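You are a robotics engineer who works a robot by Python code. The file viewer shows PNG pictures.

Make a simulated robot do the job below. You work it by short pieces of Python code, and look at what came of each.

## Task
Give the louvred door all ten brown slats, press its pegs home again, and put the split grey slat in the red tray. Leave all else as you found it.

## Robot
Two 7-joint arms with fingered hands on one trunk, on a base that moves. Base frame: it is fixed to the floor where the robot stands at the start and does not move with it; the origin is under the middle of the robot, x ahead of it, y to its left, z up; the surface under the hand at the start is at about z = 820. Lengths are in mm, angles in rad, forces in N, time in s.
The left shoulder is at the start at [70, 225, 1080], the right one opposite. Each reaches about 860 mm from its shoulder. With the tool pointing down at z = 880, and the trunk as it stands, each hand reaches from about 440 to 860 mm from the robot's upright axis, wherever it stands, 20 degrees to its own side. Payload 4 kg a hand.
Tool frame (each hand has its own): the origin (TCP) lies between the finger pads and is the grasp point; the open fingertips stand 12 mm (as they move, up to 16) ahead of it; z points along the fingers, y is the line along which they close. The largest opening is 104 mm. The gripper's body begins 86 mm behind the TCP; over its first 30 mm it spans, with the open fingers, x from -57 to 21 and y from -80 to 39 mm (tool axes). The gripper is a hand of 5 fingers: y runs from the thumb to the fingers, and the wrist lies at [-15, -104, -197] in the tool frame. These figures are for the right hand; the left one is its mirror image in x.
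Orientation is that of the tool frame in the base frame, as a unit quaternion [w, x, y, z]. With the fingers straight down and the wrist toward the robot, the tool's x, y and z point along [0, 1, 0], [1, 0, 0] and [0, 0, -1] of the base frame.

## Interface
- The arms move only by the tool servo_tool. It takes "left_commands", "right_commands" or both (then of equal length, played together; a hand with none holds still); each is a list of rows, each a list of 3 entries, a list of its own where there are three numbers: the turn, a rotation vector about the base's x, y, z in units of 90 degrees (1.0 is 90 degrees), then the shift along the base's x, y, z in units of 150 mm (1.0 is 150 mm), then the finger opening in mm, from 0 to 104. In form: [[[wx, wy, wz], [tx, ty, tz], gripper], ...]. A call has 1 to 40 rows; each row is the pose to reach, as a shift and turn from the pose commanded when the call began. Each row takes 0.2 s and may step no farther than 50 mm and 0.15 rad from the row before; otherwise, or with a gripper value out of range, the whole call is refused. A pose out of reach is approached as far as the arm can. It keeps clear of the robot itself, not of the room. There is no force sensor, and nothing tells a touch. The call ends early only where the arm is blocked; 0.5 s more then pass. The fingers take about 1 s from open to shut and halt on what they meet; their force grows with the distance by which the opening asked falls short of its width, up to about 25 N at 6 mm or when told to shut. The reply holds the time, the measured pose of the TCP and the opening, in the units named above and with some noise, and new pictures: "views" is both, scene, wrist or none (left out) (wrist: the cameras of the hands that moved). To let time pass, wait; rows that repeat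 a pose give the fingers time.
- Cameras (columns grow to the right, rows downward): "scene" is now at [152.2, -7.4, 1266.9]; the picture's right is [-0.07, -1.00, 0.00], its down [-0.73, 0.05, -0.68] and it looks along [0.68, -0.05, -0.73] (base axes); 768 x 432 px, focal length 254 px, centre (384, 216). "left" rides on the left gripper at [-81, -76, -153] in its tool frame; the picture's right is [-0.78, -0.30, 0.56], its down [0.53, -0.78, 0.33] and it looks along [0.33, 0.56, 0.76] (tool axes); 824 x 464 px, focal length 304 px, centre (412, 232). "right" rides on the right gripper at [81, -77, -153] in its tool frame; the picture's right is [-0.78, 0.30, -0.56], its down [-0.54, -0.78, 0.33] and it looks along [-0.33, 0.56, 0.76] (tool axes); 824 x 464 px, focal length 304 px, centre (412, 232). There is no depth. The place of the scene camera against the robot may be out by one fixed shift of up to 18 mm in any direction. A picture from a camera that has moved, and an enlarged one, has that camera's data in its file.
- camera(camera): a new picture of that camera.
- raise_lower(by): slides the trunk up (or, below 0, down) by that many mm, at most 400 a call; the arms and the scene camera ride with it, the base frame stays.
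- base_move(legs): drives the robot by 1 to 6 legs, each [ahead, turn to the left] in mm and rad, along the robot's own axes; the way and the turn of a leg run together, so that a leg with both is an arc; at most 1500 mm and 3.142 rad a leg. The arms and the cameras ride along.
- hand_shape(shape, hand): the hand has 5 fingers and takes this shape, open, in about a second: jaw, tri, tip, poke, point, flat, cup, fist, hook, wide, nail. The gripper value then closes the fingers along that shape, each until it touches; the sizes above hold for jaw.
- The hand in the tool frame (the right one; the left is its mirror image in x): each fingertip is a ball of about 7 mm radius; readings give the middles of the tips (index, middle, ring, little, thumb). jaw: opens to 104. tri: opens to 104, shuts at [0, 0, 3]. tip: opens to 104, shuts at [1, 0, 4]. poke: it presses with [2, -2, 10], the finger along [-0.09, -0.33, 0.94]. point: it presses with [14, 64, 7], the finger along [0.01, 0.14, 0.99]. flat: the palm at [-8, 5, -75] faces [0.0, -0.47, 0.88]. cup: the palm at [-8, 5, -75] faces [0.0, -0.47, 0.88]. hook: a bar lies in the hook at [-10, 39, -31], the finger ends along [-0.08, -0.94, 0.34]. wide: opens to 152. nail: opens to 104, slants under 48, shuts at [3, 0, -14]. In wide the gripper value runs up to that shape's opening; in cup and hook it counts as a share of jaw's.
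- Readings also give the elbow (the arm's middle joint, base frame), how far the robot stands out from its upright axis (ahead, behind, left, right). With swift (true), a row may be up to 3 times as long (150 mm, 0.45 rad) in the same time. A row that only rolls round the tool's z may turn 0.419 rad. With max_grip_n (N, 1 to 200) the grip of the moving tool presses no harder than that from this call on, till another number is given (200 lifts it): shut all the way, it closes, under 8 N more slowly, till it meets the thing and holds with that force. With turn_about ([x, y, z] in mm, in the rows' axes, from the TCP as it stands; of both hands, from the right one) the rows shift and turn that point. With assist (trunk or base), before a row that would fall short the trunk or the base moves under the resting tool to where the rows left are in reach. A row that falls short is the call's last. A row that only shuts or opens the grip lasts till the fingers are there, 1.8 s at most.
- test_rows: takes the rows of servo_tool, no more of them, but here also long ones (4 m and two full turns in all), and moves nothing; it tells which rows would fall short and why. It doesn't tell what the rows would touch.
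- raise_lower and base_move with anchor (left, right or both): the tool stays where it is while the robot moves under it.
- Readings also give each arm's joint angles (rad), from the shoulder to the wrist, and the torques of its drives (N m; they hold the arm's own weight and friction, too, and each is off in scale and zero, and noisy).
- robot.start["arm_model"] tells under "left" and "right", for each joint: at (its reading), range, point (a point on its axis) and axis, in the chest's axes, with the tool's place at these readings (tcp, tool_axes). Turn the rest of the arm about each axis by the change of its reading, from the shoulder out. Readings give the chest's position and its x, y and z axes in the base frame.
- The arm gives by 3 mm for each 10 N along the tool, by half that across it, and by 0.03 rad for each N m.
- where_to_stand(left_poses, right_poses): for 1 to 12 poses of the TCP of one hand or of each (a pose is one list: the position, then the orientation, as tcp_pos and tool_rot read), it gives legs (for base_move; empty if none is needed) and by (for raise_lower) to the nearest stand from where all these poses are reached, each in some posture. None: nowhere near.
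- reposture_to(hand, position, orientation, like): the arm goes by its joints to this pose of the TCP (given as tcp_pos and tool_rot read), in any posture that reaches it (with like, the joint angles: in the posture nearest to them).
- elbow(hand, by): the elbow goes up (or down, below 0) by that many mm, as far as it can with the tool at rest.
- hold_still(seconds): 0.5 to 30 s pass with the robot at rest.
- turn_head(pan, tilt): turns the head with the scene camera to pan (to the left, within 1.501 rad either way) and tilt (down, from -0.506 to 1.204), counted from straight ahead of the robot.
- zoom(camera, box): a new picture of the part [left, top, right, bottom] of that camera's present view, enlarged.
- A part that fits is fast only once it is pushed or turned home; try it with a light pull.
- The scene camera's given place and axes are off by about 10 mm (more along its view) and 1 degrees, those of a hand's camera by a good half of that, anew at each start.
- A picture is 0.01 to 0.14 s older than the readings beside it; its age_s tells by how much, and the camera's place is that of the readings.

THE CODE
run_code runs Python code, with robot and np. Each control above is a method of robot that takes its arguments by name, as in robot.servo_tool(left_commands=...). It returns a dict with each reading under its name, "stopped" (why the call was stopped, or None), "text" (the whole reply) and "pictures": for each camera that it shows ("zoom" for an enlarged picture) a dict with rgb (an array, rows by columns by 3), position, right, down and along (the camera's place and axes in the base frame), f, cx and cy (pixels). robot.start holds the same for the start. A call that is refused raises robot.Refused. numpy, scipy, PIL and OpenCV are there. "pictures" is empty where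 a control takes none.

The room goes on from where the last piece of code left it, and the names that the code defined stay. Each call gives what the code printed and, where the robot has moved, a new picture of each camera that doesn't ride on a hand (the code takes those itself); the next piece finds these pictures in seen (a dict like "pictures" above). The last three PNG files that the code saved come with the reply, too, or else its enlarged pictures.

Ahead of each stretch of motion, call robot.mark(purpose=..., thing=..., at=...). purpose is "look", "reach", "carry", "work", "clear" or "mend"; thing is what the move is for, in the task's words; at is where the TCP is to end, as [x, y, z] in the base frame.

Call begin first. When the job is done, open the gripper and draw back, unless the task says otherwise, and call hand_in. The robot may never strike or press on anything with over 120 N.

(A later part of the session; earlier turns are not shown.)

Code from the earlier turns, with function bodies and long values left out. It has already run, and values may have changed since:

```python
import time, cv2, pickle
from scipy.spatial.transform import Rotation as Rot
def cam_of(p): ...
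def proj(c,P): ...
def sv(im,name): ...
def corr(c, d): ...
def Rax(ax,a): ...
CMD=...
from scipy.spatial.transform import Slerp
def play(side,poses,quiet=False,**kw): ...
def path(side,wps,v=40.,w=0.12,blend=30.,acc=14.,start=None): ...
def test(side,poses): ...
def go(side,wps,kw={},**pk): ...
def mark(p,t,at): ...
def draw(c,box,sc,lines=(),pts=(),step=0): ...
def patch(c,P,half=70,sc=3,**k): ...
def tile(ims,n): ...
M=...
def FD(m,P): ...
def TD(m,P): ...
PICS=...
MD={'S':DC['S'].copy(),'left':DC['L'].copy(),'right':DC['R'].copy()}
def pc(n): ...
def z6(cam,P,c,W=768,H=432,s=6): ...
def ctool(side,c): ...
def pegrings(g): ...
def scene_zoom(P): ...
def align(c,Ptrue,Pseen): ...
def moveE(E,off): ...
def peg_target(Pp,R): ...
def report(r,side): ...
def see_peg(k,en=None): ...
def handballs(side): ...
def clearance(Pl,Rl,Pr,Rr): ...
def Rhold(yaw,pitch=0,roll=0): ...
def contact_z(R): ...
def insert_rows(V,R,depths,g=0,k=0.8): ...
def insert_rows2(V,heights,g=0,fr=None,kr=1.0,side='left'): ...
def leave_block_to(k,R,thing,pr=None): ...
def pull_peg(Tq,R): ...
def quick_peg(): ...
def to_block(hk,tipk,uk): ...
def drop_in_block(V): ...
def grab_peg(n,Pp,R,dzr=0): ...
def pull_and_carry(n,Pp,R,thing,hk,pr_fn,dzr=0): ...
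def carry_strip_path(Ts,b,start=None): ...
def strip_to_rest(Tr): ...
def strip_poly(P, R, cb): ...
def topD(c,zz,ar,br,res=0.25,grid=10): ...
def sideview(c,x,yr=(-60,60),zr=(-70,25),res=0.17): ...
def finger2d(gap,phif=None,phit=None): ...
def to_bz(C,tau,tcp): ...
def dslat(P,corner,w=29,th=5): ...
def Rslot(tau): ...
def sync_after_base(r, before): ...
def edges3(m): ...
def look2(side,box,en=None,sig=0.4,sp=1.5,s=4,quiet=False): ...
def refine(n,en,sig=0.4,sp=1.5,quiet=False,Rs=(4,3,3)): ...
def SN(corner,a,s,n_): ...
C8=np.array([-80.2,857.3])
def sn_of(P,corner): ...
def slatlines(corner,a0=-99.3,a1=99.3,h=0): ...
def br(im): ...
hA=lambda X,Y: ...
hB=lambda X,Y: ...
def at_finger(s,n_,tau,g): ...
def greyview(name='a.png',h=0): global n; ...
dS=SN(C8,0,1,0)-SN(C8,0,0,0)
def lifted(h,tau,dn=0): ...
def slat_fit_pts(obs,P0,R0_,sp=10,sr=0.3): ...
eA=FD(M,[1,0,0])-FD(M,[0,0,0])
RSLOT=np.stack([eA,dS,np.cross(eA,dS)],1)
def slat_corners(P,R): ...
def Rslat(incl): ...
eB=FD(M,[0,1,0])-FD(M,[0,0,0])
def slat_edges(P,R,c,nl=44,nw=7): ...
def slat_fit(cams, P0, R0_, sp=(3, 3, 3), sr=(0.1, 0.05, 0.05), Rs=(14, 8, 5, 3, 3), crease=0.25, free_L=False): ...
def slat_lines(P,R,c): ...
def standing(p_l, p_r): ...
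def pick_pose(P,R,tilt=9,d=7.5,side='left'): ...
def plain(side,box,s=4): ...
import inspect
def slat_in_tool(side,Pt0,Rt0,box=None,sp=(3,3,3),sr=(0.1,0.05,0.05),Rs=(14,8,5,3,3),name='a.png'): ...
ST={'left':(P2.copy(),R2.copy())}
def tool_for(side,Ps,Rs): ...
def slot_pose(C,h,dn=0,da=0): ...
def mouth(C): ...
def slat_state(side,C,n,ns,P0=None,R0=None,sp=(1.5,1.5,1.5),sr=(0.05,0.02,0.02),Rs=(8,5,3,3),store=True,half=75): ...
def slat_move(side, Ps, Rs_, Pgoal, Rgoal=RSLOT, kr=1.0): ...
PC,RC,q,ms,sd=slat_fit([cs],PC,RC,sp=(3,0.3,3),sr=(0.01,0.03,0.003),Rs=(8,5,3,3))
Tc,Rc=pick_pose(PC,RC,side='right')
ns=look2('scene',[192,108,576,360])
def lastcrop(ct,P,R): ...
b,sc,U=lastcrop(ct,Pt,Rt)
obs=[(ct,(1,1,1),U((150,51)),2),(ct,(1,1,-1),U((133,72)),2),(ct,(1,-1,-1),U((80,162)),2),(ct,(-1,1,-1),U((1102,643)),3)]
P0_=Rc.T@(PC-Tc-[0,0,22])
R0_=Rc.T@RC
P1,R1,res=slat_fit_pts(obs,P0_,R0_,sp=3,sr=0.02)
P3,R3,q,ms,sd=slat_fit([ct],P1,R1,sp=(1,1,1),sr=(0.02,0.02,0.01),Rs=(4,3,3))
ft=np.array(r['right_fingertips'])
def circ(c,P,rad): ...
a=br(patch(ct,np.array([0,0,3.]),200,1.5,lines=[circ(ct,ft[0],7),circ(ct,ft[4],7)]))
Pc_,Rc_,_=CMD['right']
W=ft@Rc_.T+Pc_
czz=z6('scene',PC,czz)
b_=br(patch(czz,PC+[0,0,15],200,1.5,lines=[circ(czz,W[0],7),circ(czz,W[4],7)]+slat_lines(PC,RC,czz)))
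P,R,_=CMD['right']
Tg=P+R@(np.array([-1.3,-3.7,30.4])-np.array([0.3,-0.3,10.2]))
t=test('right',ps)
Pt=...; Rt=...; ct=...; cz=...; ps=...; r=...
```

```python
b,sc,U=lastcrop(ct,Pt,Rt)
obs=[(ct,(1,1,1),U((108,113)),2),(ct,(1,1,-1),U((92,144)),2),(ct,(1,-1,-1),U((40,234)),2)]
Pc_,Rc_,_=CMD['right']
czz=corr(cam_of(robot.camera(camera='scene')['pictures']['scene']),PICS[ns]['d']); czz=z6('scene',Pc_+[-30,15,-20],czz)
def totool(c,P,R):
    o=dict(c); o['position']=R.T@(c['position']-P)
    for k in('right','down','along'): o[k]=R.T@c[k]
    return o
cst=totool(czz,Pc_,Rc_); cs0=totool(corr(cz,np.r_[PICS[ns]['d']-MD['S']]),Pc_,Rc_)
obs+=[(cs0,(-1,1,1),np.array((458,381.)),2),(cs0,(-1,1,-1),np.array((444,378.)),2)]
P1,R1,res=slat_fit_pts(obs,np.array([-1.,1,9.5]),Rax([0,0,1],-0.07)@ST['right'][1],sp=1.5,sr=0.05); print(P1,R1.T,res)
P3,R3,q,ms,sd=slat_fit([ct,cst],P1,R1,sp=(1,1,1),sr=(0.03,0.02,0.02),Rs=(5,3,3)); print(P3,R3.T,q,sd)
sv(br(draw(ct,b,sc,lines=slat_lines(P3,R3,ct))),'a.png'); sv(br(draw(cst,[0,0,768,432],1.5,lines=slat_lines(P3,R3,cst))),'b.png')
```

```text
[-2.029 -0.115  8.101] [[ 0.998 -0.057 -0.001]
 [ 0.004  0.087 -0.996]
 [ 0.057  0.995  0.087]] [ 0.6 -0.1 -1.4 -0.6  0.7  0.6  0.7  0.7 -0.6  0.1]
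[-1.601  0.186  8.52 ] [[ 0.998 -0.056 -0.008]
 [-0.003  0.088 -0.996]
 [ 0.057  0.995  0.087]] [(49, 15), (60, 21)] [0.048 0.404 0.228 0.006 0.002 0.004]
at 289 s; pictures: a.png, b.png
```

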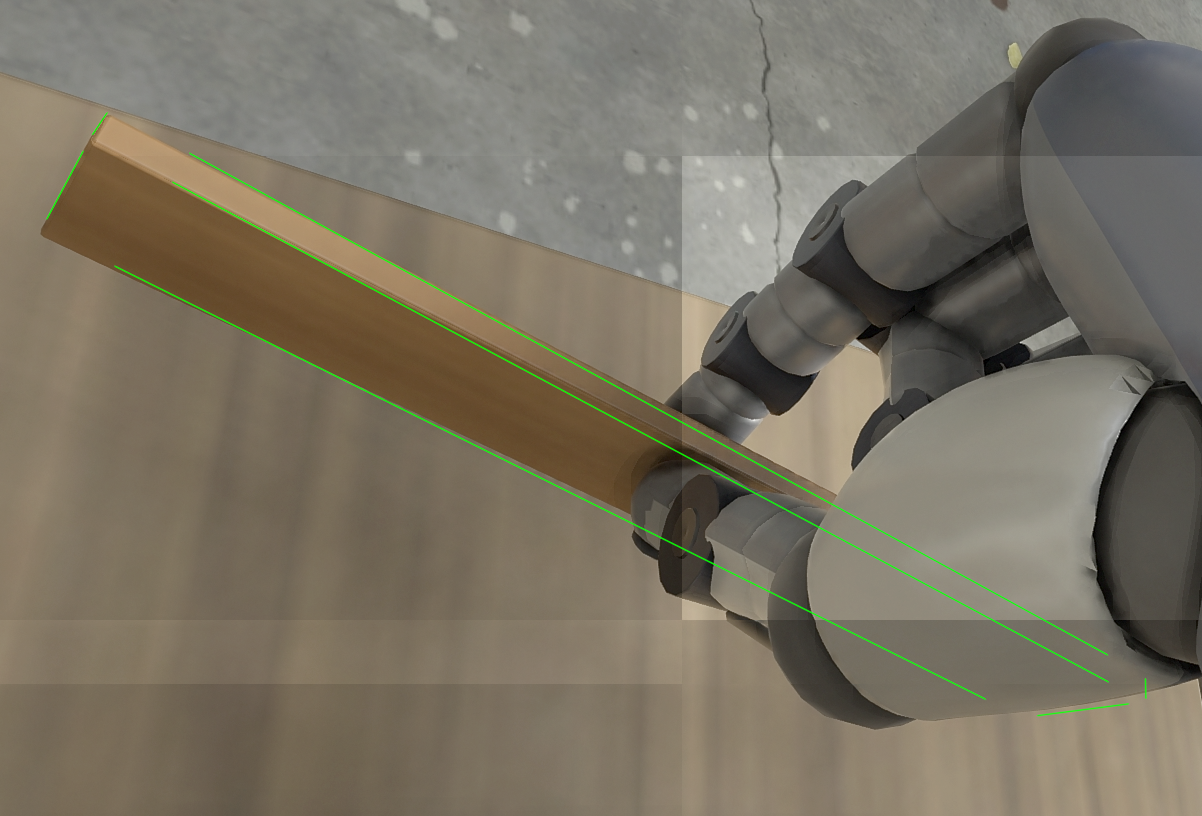

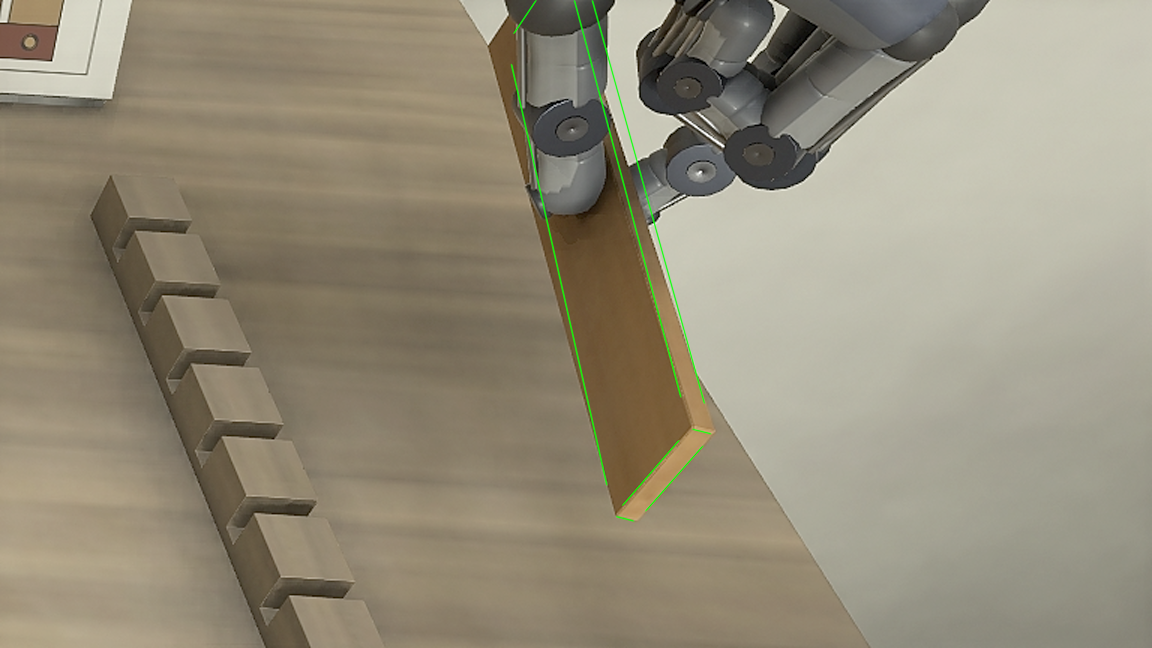

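```python
obs2=obs[:3]+[(cst,(1,-1,-1),np.array((488,45))/1.5,2),(cst,(-1,1,1),np.array((715,432))/1.5,2),(cst,(-1,1,-1),np.array((692,428))/1.5,2),(cst,(-1,-1,-1),np.array((615,516))/1.5,2)]
P1,R1,res=slat_fit_pts(obs2,P3,R3,sp=5,sr=0.1); print(P1,R1.T,res)
P3,R3,q,ms,sd=slat_fit([ct,cst],P1,R1,sp=(1,1,1),sr=(0.03,0.02,0.02),Rs=(5,3,3)); print(P3,R3.T,q,sd)
sv(br(draw(ct,b,sc,lines=slat_lines(P3,R3,ct))),'a.png'); sv(br(draw(cst,[0,0,768,432],1.5,lines=slat_lines(P3,R3,cst))),'b.png')
```

```text
[-2.039 -0.198  8.251] [[ 0.998 -0.06  -0.005]
 [ 0.001  0.099 -0.995]
 [ 0.06   0.993  0.099]] [ 0.6  0.2 -1.3 -0.4 -0.2  1.7  4.9 -0.1  0.5  0.6 -0.1 -0.1 -0.4 -0.1]
[-1.572  0.302  8.586] [[ 0.998 -0.056 -0.009]
 [-0.004  0.083 -0.997]
 [ 0.057  0.995  0.082]] [(58, 20), (59, 21)] [0.047 0.405 0.232 0.005 0.002 0.004]
at 289 s; pictures: a.png, b.png
```

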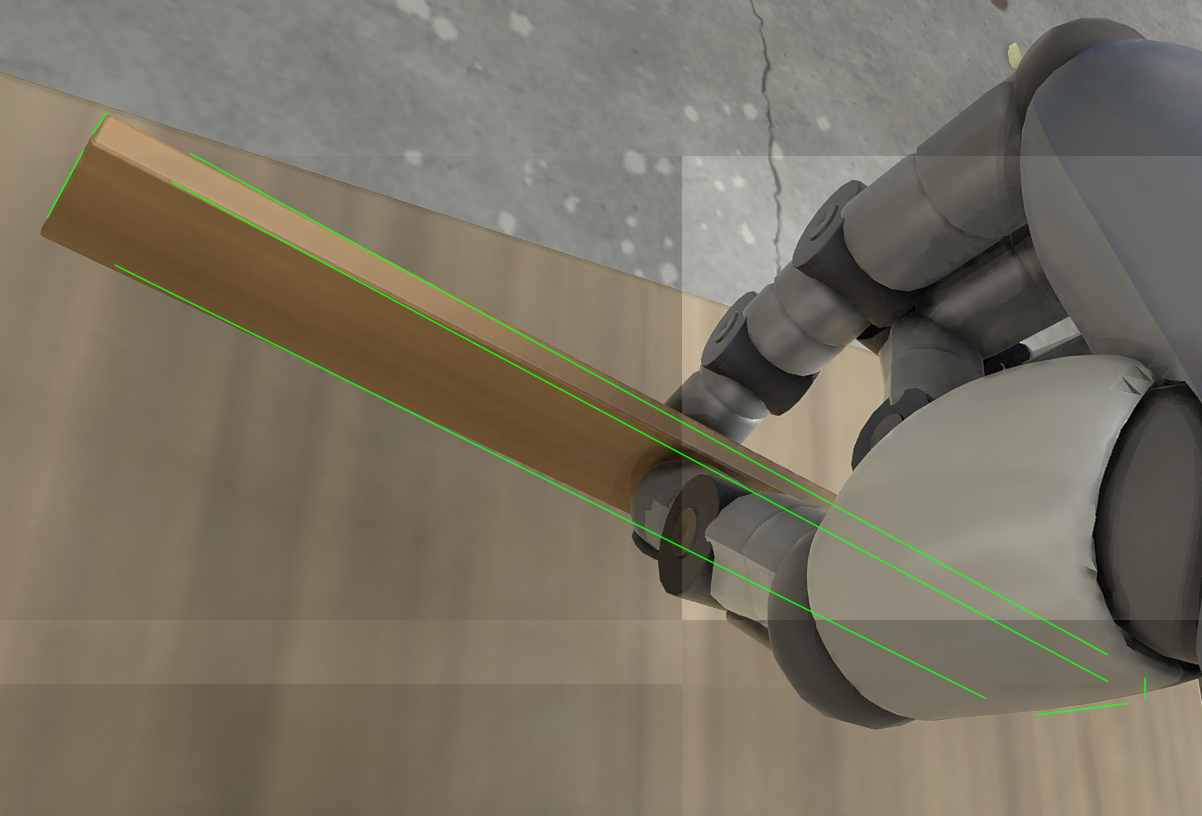

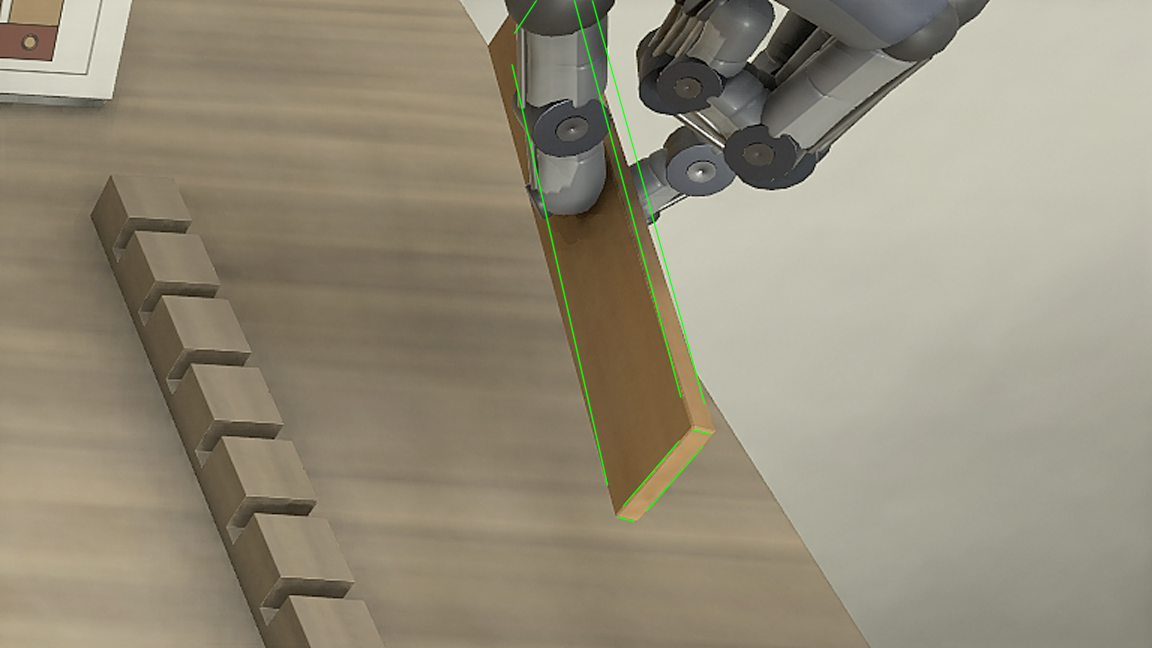

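```python
ST['right']=(P3.copy(),R3.copy())
Ph,Rh=tool_for('right',slot_pose(C8,46,1.5,0),RSLOT)
P,R,_=CMD['right']; sl=Slerp([0,1],Rot.from_matrix([R,Rh]))
wps=[(P+[-3,90,25],sl(0.3).as_matrix(),0),(Ph+dS*22+[0,0,6]-eB*15,sl(0.95).as_matrix(),0),(Ph,Rh,0,14)]
ps=path('right',wps,v=36,w=0.11,blend=40,acc=8)
K=[TD(M,slat_corners(p+Rr@P3,Rr@R3)) for p,Rr,g in ps]; print([(round(k[:,2].min()),round(k[:,1].max()),round(k[:,0].max())) for k in K],min(clearance(*CMD['left'][:2],p,Rr) for p,Rr,g in ps))
mark('carry','third brown slat',Ph)
r=go('right',wps,v=36,w=0.11,blend=40,acc=8)
n=look2('right',[0,0,618,464]); ns=look2('scene',[192,108,576,324])
Ps,Rs_=slat_state('right',C8,n,ns,Rs=(14,8,5,3,3),sp=(2,2,2),sr=(0.05,0.03,0.03),store=False)
sv(br(cv2.resize(PICS[n]['c']['rgb'],None,fx=0.4,fy=0.4,interpolation=cv2.INTER_AREA)),'b.png')
```

```text
[(869, -471, 159), (872, -458, 157), (877, -438, 154), (884, -411, 149), (889, -379, 144), (889, -346, 139), (888, -313, 133), (888, -280, 127), (887, -247, 122), (887, -214, 116), (887, -181, 110), (887, -152, 105), (887, -131, 101), (884, -118, 100), (877, -107, 99), (870, -96, 99), (867, -91, 99)] 260.22338087352927
t=292.8 right [555.4 -65.4 886.1] err [0.5 0.3 0.6] [-0.003  0.    -0.001] gap 6.3 tq [15.43, -0.67, 5.22, -0.61] margin 0.54 j6 
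r60 d-md [-3.844  0.008 -2.227 -0.    -0.001  0.002] n 198 inl 164 {'railL': [-0.0, -0.0, 0.0], 'railR': [0.1, 0.4, -0.2], 'stileF': [-0.0, -0.4, 0.5], 'stileN': [-0.4, -0.1, -0.2]}
   tool [558.553 -65.07  885.361] -cmd [ 3.606  0.589 -0.183] [-0.002  0.002 -0.002]
s61 d-md [-0.436 -0.331  0.88  -0.    -0.    -0.   ] n 382 inl 369 {'railL': [0.0, 0.0, -0.1], 'railR': [-0.0, 0.0, 0.2], 'stileF': [0.2, -0.0, 0.1], 'stileN': [-0.3, -0.1, -0.2]}
in tool [-1.485  0.809  8.01 ] change [ 0.087  0.507 -0.577] [ 0.015  0.005 -0.017] [(68, 31), (98, 68)] sd [0.054 0.192 0.101 0.004 0.001 0.002]
rot vs slot (roll about a, about s, about -n) [ 0.013  0.003 -0.017] centre [ 3.546 31.216 -0.831]
near bottom lower [-96.085  18.416  -3.421] bottom upper [-96.097  18.48    1.578] top upper [-95.592  47.472   1.212]
far bottom lower [102.684  14.96   -2.875] bottom upper [102.672  15.024   2.124] top upper [103.177  44.017   1.758]
at 293 s; pictures: scene, a.png, b.png
```

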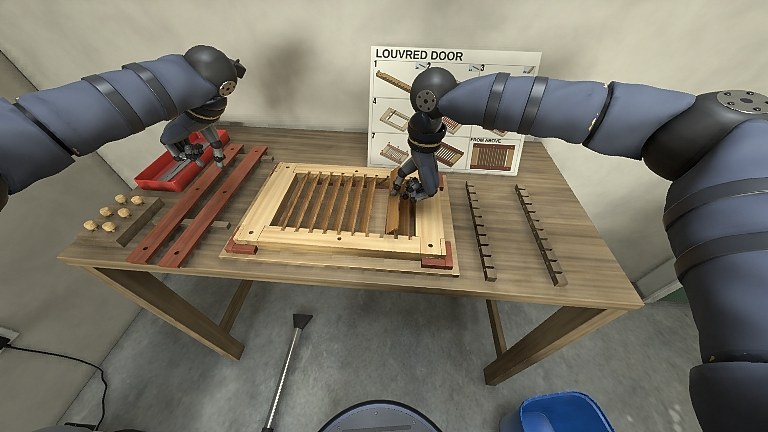

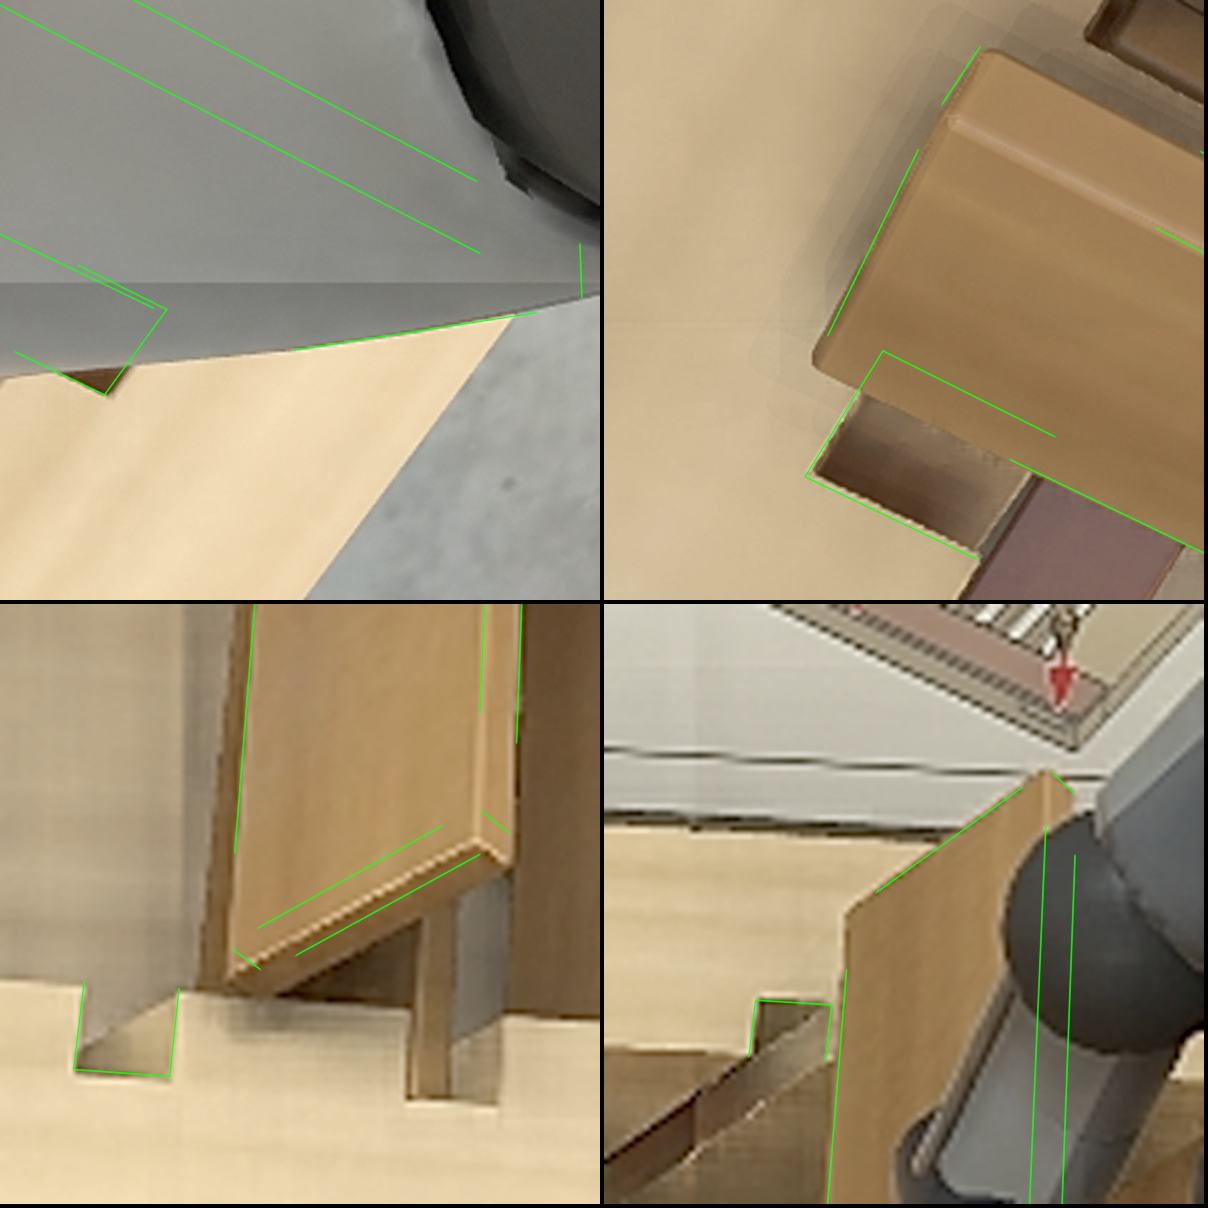

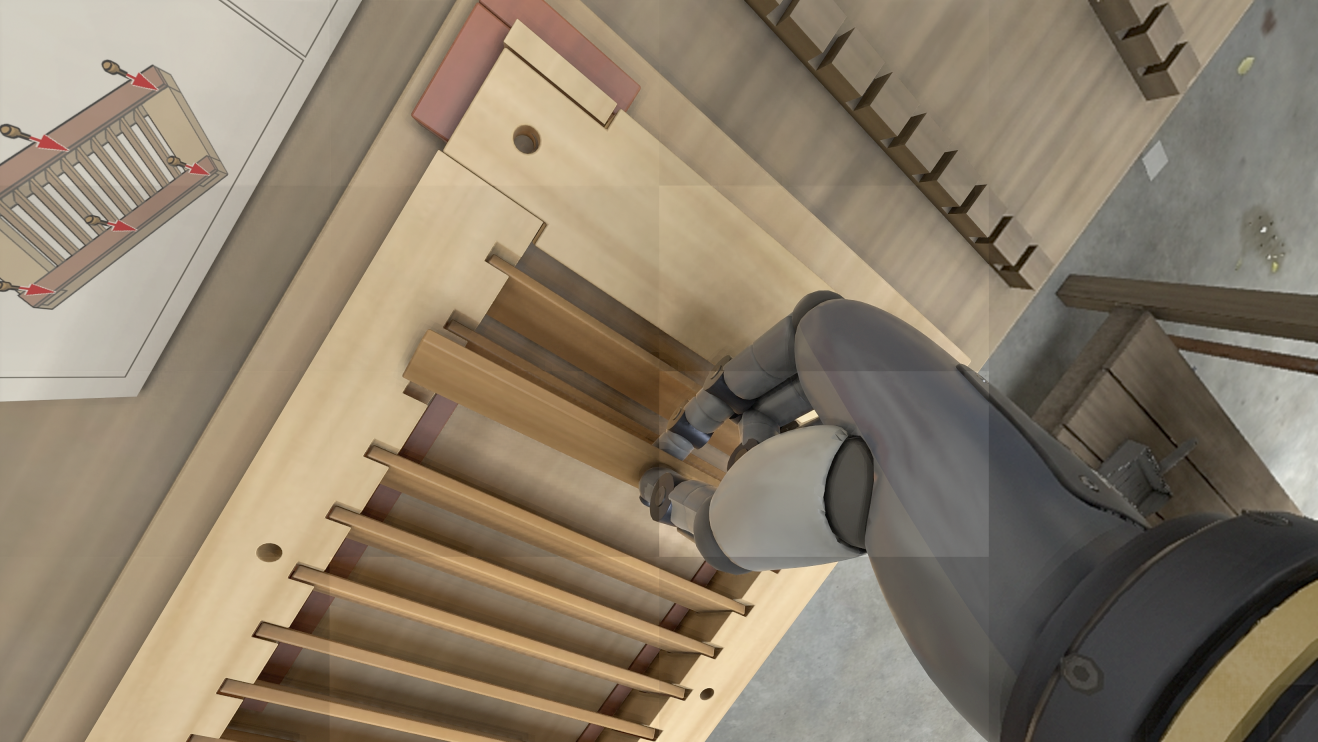

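```python
_slat_edges0=slat_edges
def slat_edges(P,R,c,nl=44,nw=7):
    E=_slat_edges0(P,R,c,nl,nw); keep=c.get('keep')
    if keep is None: return E
    out={}
    for k,v in E.items():
        m=keep(v[0])
        if m.sum()>=2: out[k]=tuple(a[m] if (hasattr(a,'shape') and a.ndim==2 and len(a)==len(m)) else a for a in v)
    return out
print({k:[getattr(a,'shape',a) for a in v] for k,v in list(_slat_edges0(Ps,Rs_,pc(n)).items())[:2]})
ch,cs=pc(n),pc(ns); ch['keep']=lambda Q:Q[:,0]>12; cs['keep']=lambda Q:(Q[:,0]<-12)|((Q[:,0]>70)&((Q[:,1]<-14)|(Q[:,0]>99)))
def PU(c,k,hf,p,col,row):
    u,v=proj(c,Ps+Rs_@[k*97,-8,0]); return (np.array(p)-[604*col,604*row])/(300/hf)+[int(u-hf),int(v-hf)]
obs=[(ch,(1,1,1),PU(ch,1,112.5,(985,47),1,0),1.5),(ch,(1,1,-1),PU(ch,1,112.5,(948,115),1,0),1.5),(ch,(1,-1,-1),PU(ch,1,112.5,(810,362),1,0),1.5),
 (cs,(-1,1,-1),PU(cs,-1,52.5,(480,842),0,1),1),(cs,(-1,1,1),PU(cs,-1,52.5,(514,866),0,1),1),(cs,(-1,-1,-1),PU(cs,-1,52.5,(227,974),0,1),1),
 (cs,(1,1,-1),PU(cs,1,52.5,(1047,768),1,1),1),(cs,(1,-1,-1),PU(cs,1,52.5,(845,913),1,1),1)]
P1,R1,res=slat_fit_pts(obs,Ps,Rs_,sp=5,sr=0.1); print(sn_of(P1,C8),Rot.from_matrix(RSLOT.T@R1).as_rotvec(),res)
KEEP={'right':(ch['keep'],cs['keep']),'left':(None,None)}
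src=inspect.getsource(slat_state).replace("ch,cs=pc(n),pc(ns)","ch,cs=pc(n),pc(ns); ch['keep'],cs['keep']=KEEP[side]"); exec(src)
Ps,Rs_=slat_state('right',C8,n,ns,P1,R1,Rs=(5,3,3),sp=(1,1,1))
```

```text
{'s0_-1_-1': [(44, 3), (44, 3)], 'c0_1_-1': [(44, 3), (44, 3)]}
[ 3.352 29.871 -2.33 ] [ 0.005  0.017 -0.006] [ 1.5 -1.9 -2.   1.1  0.5  1.  -0.7 -0.4  0.2  0.5  0.3  0.3 -0.1  0.3  0.8 -0.1]
in tool [-1.722  1.971  9.506] change [-0.15   1.669  0.92 ] [ 0.011  0.022 -0.   ] [(48, 44), (63, 58)] sd [0.058 0.232 0.147 0.003 0.002 0.003]
rot vs slot (roll about a, about s, about -n) [ 0.009  0.02  -0.   ] centre [ 3.228 29.825 -2.099]
near bottom lower [-96.104  15.301  -6.459] bottom upper [-96.204  15.345  -1.46 ] top upper [-96.2    44.343  -1.712]
far bottom lower [102.656  15.306  -2.487] bottom upper [102.556  15.35    2.512] top upper [102.561  44.348   2.26 ]
at 293 s; pictures: a.png
```

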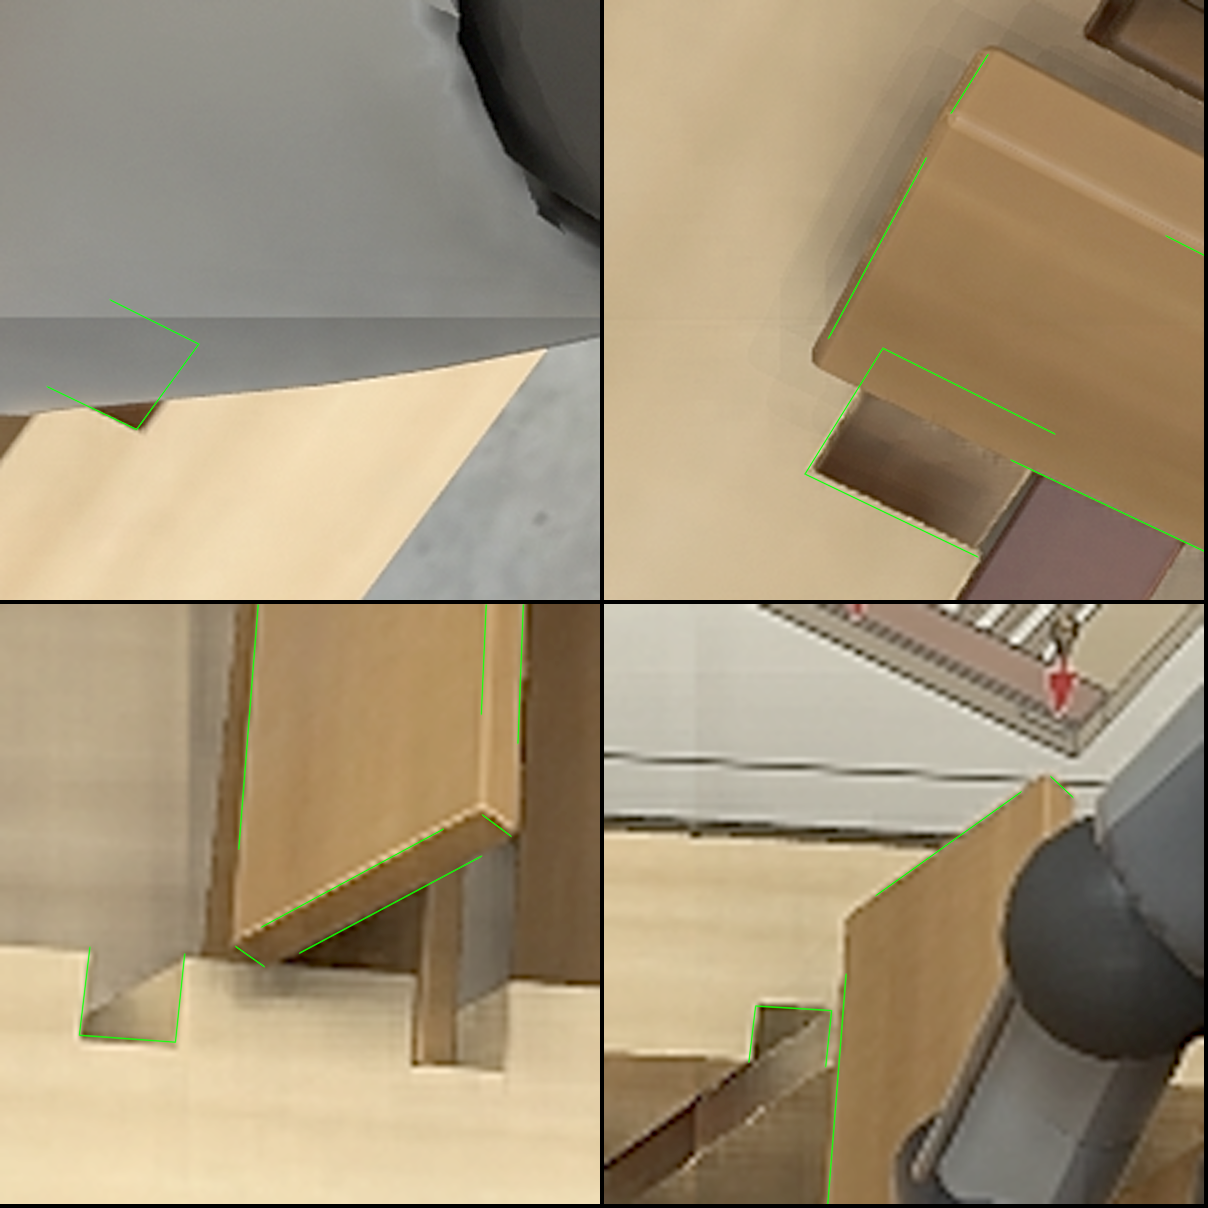

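```python
mark('work','brown slat into its slots',tool_for('right',slot_pose(C8,25),RSLOT)[0])
Pn,Rn=slat_move('right',Ps,Rs_,slot_pose(C8,34.5,1.8,-0.6))
ps=path('right',[(Pn,Rn,0)],v=5,w=0.05,acc=3); print(len(ps))
r=play('right',ps)
n=look2('right',[0,0,618,464]); ns=look2('scene',[192,108,576,324],quiet=True)
Ps,Rs_=slat_state('right',C8,n,ns,Rs=(6,4,3,3),half=55)
```

```text
3
t=293.7 right [552.3 -57.8 879.1] err [-0.  -0.6 -0.5] [-0.005 -0.004  0.004] gap 6.3 tq [15.52, -0.29, 5.12, -0.66] margin 0.55 j6 
r62 d-md [-4.599 -0.175 -2.078  0.003  0.002  0.002] n 220 inl 199 {'railL': [0.0, -0.0, -0.0], 'railR': [-0.4, 0.3, -0.2], 'stileF': [0.2, -0.2, 0.3], 'stileN': [-0.2, -0.3, -0.1]}
   tool [556.256 -56.853 878.834] -cmd [ 3.916  0.37  -0.766] [-0.005 -0.003  0.007]
in tool [-1.765  2.31  10.26 ] change [-0.043  0.34   0.754] [ 0.005 -0.002 -0.004] [(48, 47), (63, 55)] sd [0.045 0.265 0.159 0.004 0.002 0.003]
rot vs slot (roll about a, about s, about -n) [ 0.003  0.008 -0.007] centre [-0.334 19.002 -1.676]
near bottom lower [-99.81    5.176  -4.881] bottom upper [-99.847   5.191   0.119] top upper [-99.648  34.19    0.033]
far bottom lower [98.98   3.815 -3.385] bottom upper [98.942  3.83   1.614] top upper [99.142 32.829  1.529]
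at 294 s; pictures: scene, a.png
```

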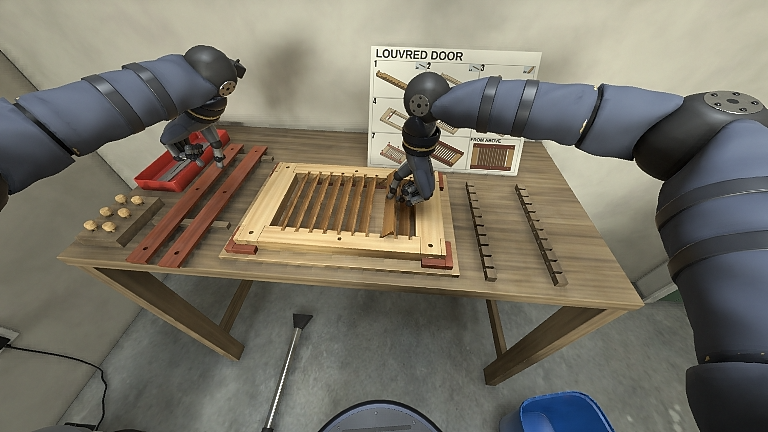

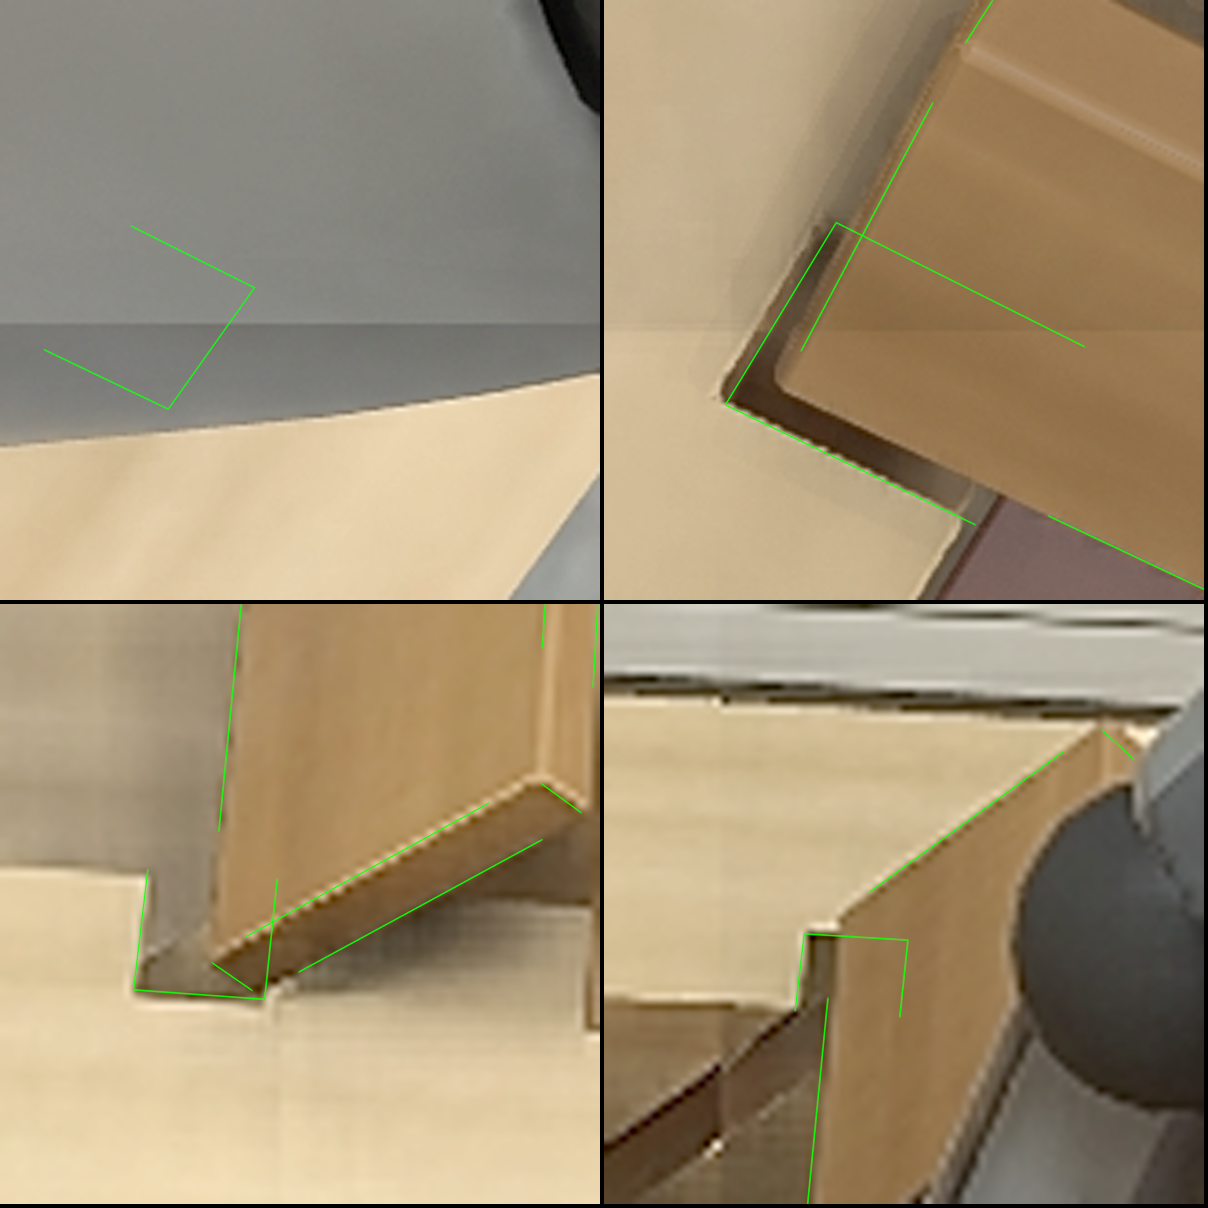

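```python
P1,R1=slat_move('right',Ps,Rs_,slot_pose(C8,31.5,0.1,-0.15),kr=0.8)
P2_,_=slat_move('right',Ps,Rs_,slot_pose(C8,24.5,0.1,-0.15),kr=0.8)
ps=[(P1,R1,0),(P1+(P2_-P1)*0.35,R1,0),(P1+(P2_-P1)*0.8,R1,0),(P2_,R1,0)]
r=play('right',ps)
n=look2('right',[0,0,618,464]); ns=look2('scene',[192,108,576,324],quiet=True)
Ps,Rs_=slat_state('right',C8,n,ns,Rs=(6,4,3,3),half=55)
```

```text
t=294.8 right [554.1 -50.7 871. ] err [ 0.8  0.7 -1.7] [-0.003 -0.005  0.006] gap 6.3 tq [15.08, -0.82, 5.28, -0.24] margin 0.56 j6 
r64 d-md [-2.659 -0.228 -1.12   0.002  0.     0.002] n 120 inl 106 {'railL': [0.0, -0.0, 0.0], 'railR': [-0.1, 0.2, -0.4], 'stileF': [0.8, 0.3, 0.3], 'stileN': [-0.9, -0.6, -0.4]}
   tool [555.27  -50.493 871.297] -cmd [ 1.953  0.95  -1.436] [-0.004 -0.003  0.004]
in tool [-1.531  2.15   9.843] change [ 0.234 -0.161 -0.417] [-0.004  0.006 -0.024] [(47, 41), (60, 43)] sd [0.069 0.331 0.21  0.004 0.002 0.004]
rot vs slot (roll about a, about s, about -n) [-0.002  0.006 -0.023] centre [-1.908  9.708 -2.471]
near bottom lower [-101.601   -2.484   -5.55 ] bottom upper [-101.629   -2.495   -0.55 ] top upper [-100.959   26.497   -0.483]
far bottom lower [97.143 -7.08  -4.459] bottom upper [97.115 -7.091  0.541] top upper [97.785 21.901  0.608]
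at 295 s; pictures: scene, a.png
```

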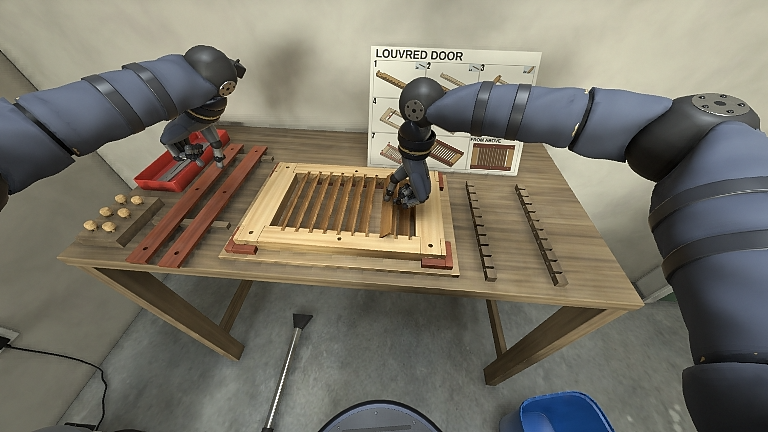

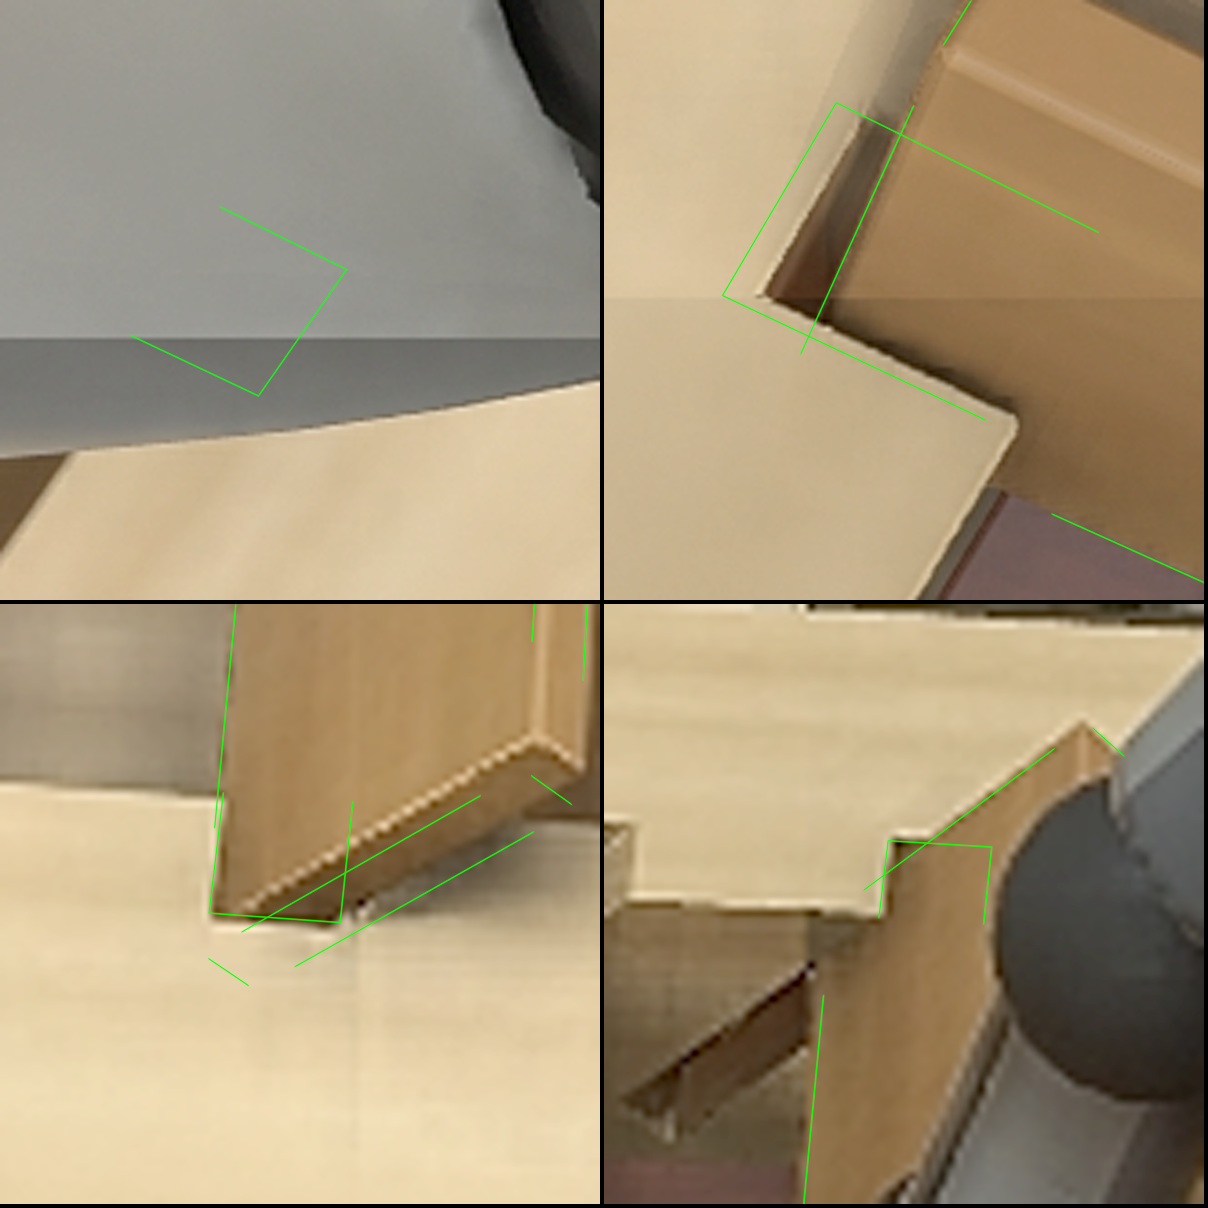

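```python
cz=z6('scene',SN(C8,-100,0,0),corr(cam_of(robot.camera(camera='scene')['pictures']['scene']),PICS[ns]['d']))
a=br(patch(cz,SN(C8,-100,8,-2),60,6)); 
c=PICS[n]['c']; d0=PICS['r62']['d']
b_=br(patch(cz,SN(C8,-100,8,-2),60,6,lines=mouth(C8)+[np.array([SN(C8,-99.6,s,n_) for s,n_ in((27,0),(27,-5),(-2,-5),(-2,0),(27,0))])]))
sv(tile([a,b_],2),'a.png')
sv(br(draw(pc(n),[600,200,2400,1700],0.7,lines=[FD(M,v[0]) for k,v in PICS[n]['E'].items()])),'b.png')
```

```text
at 295 s; pictures: a.png, b.png
```

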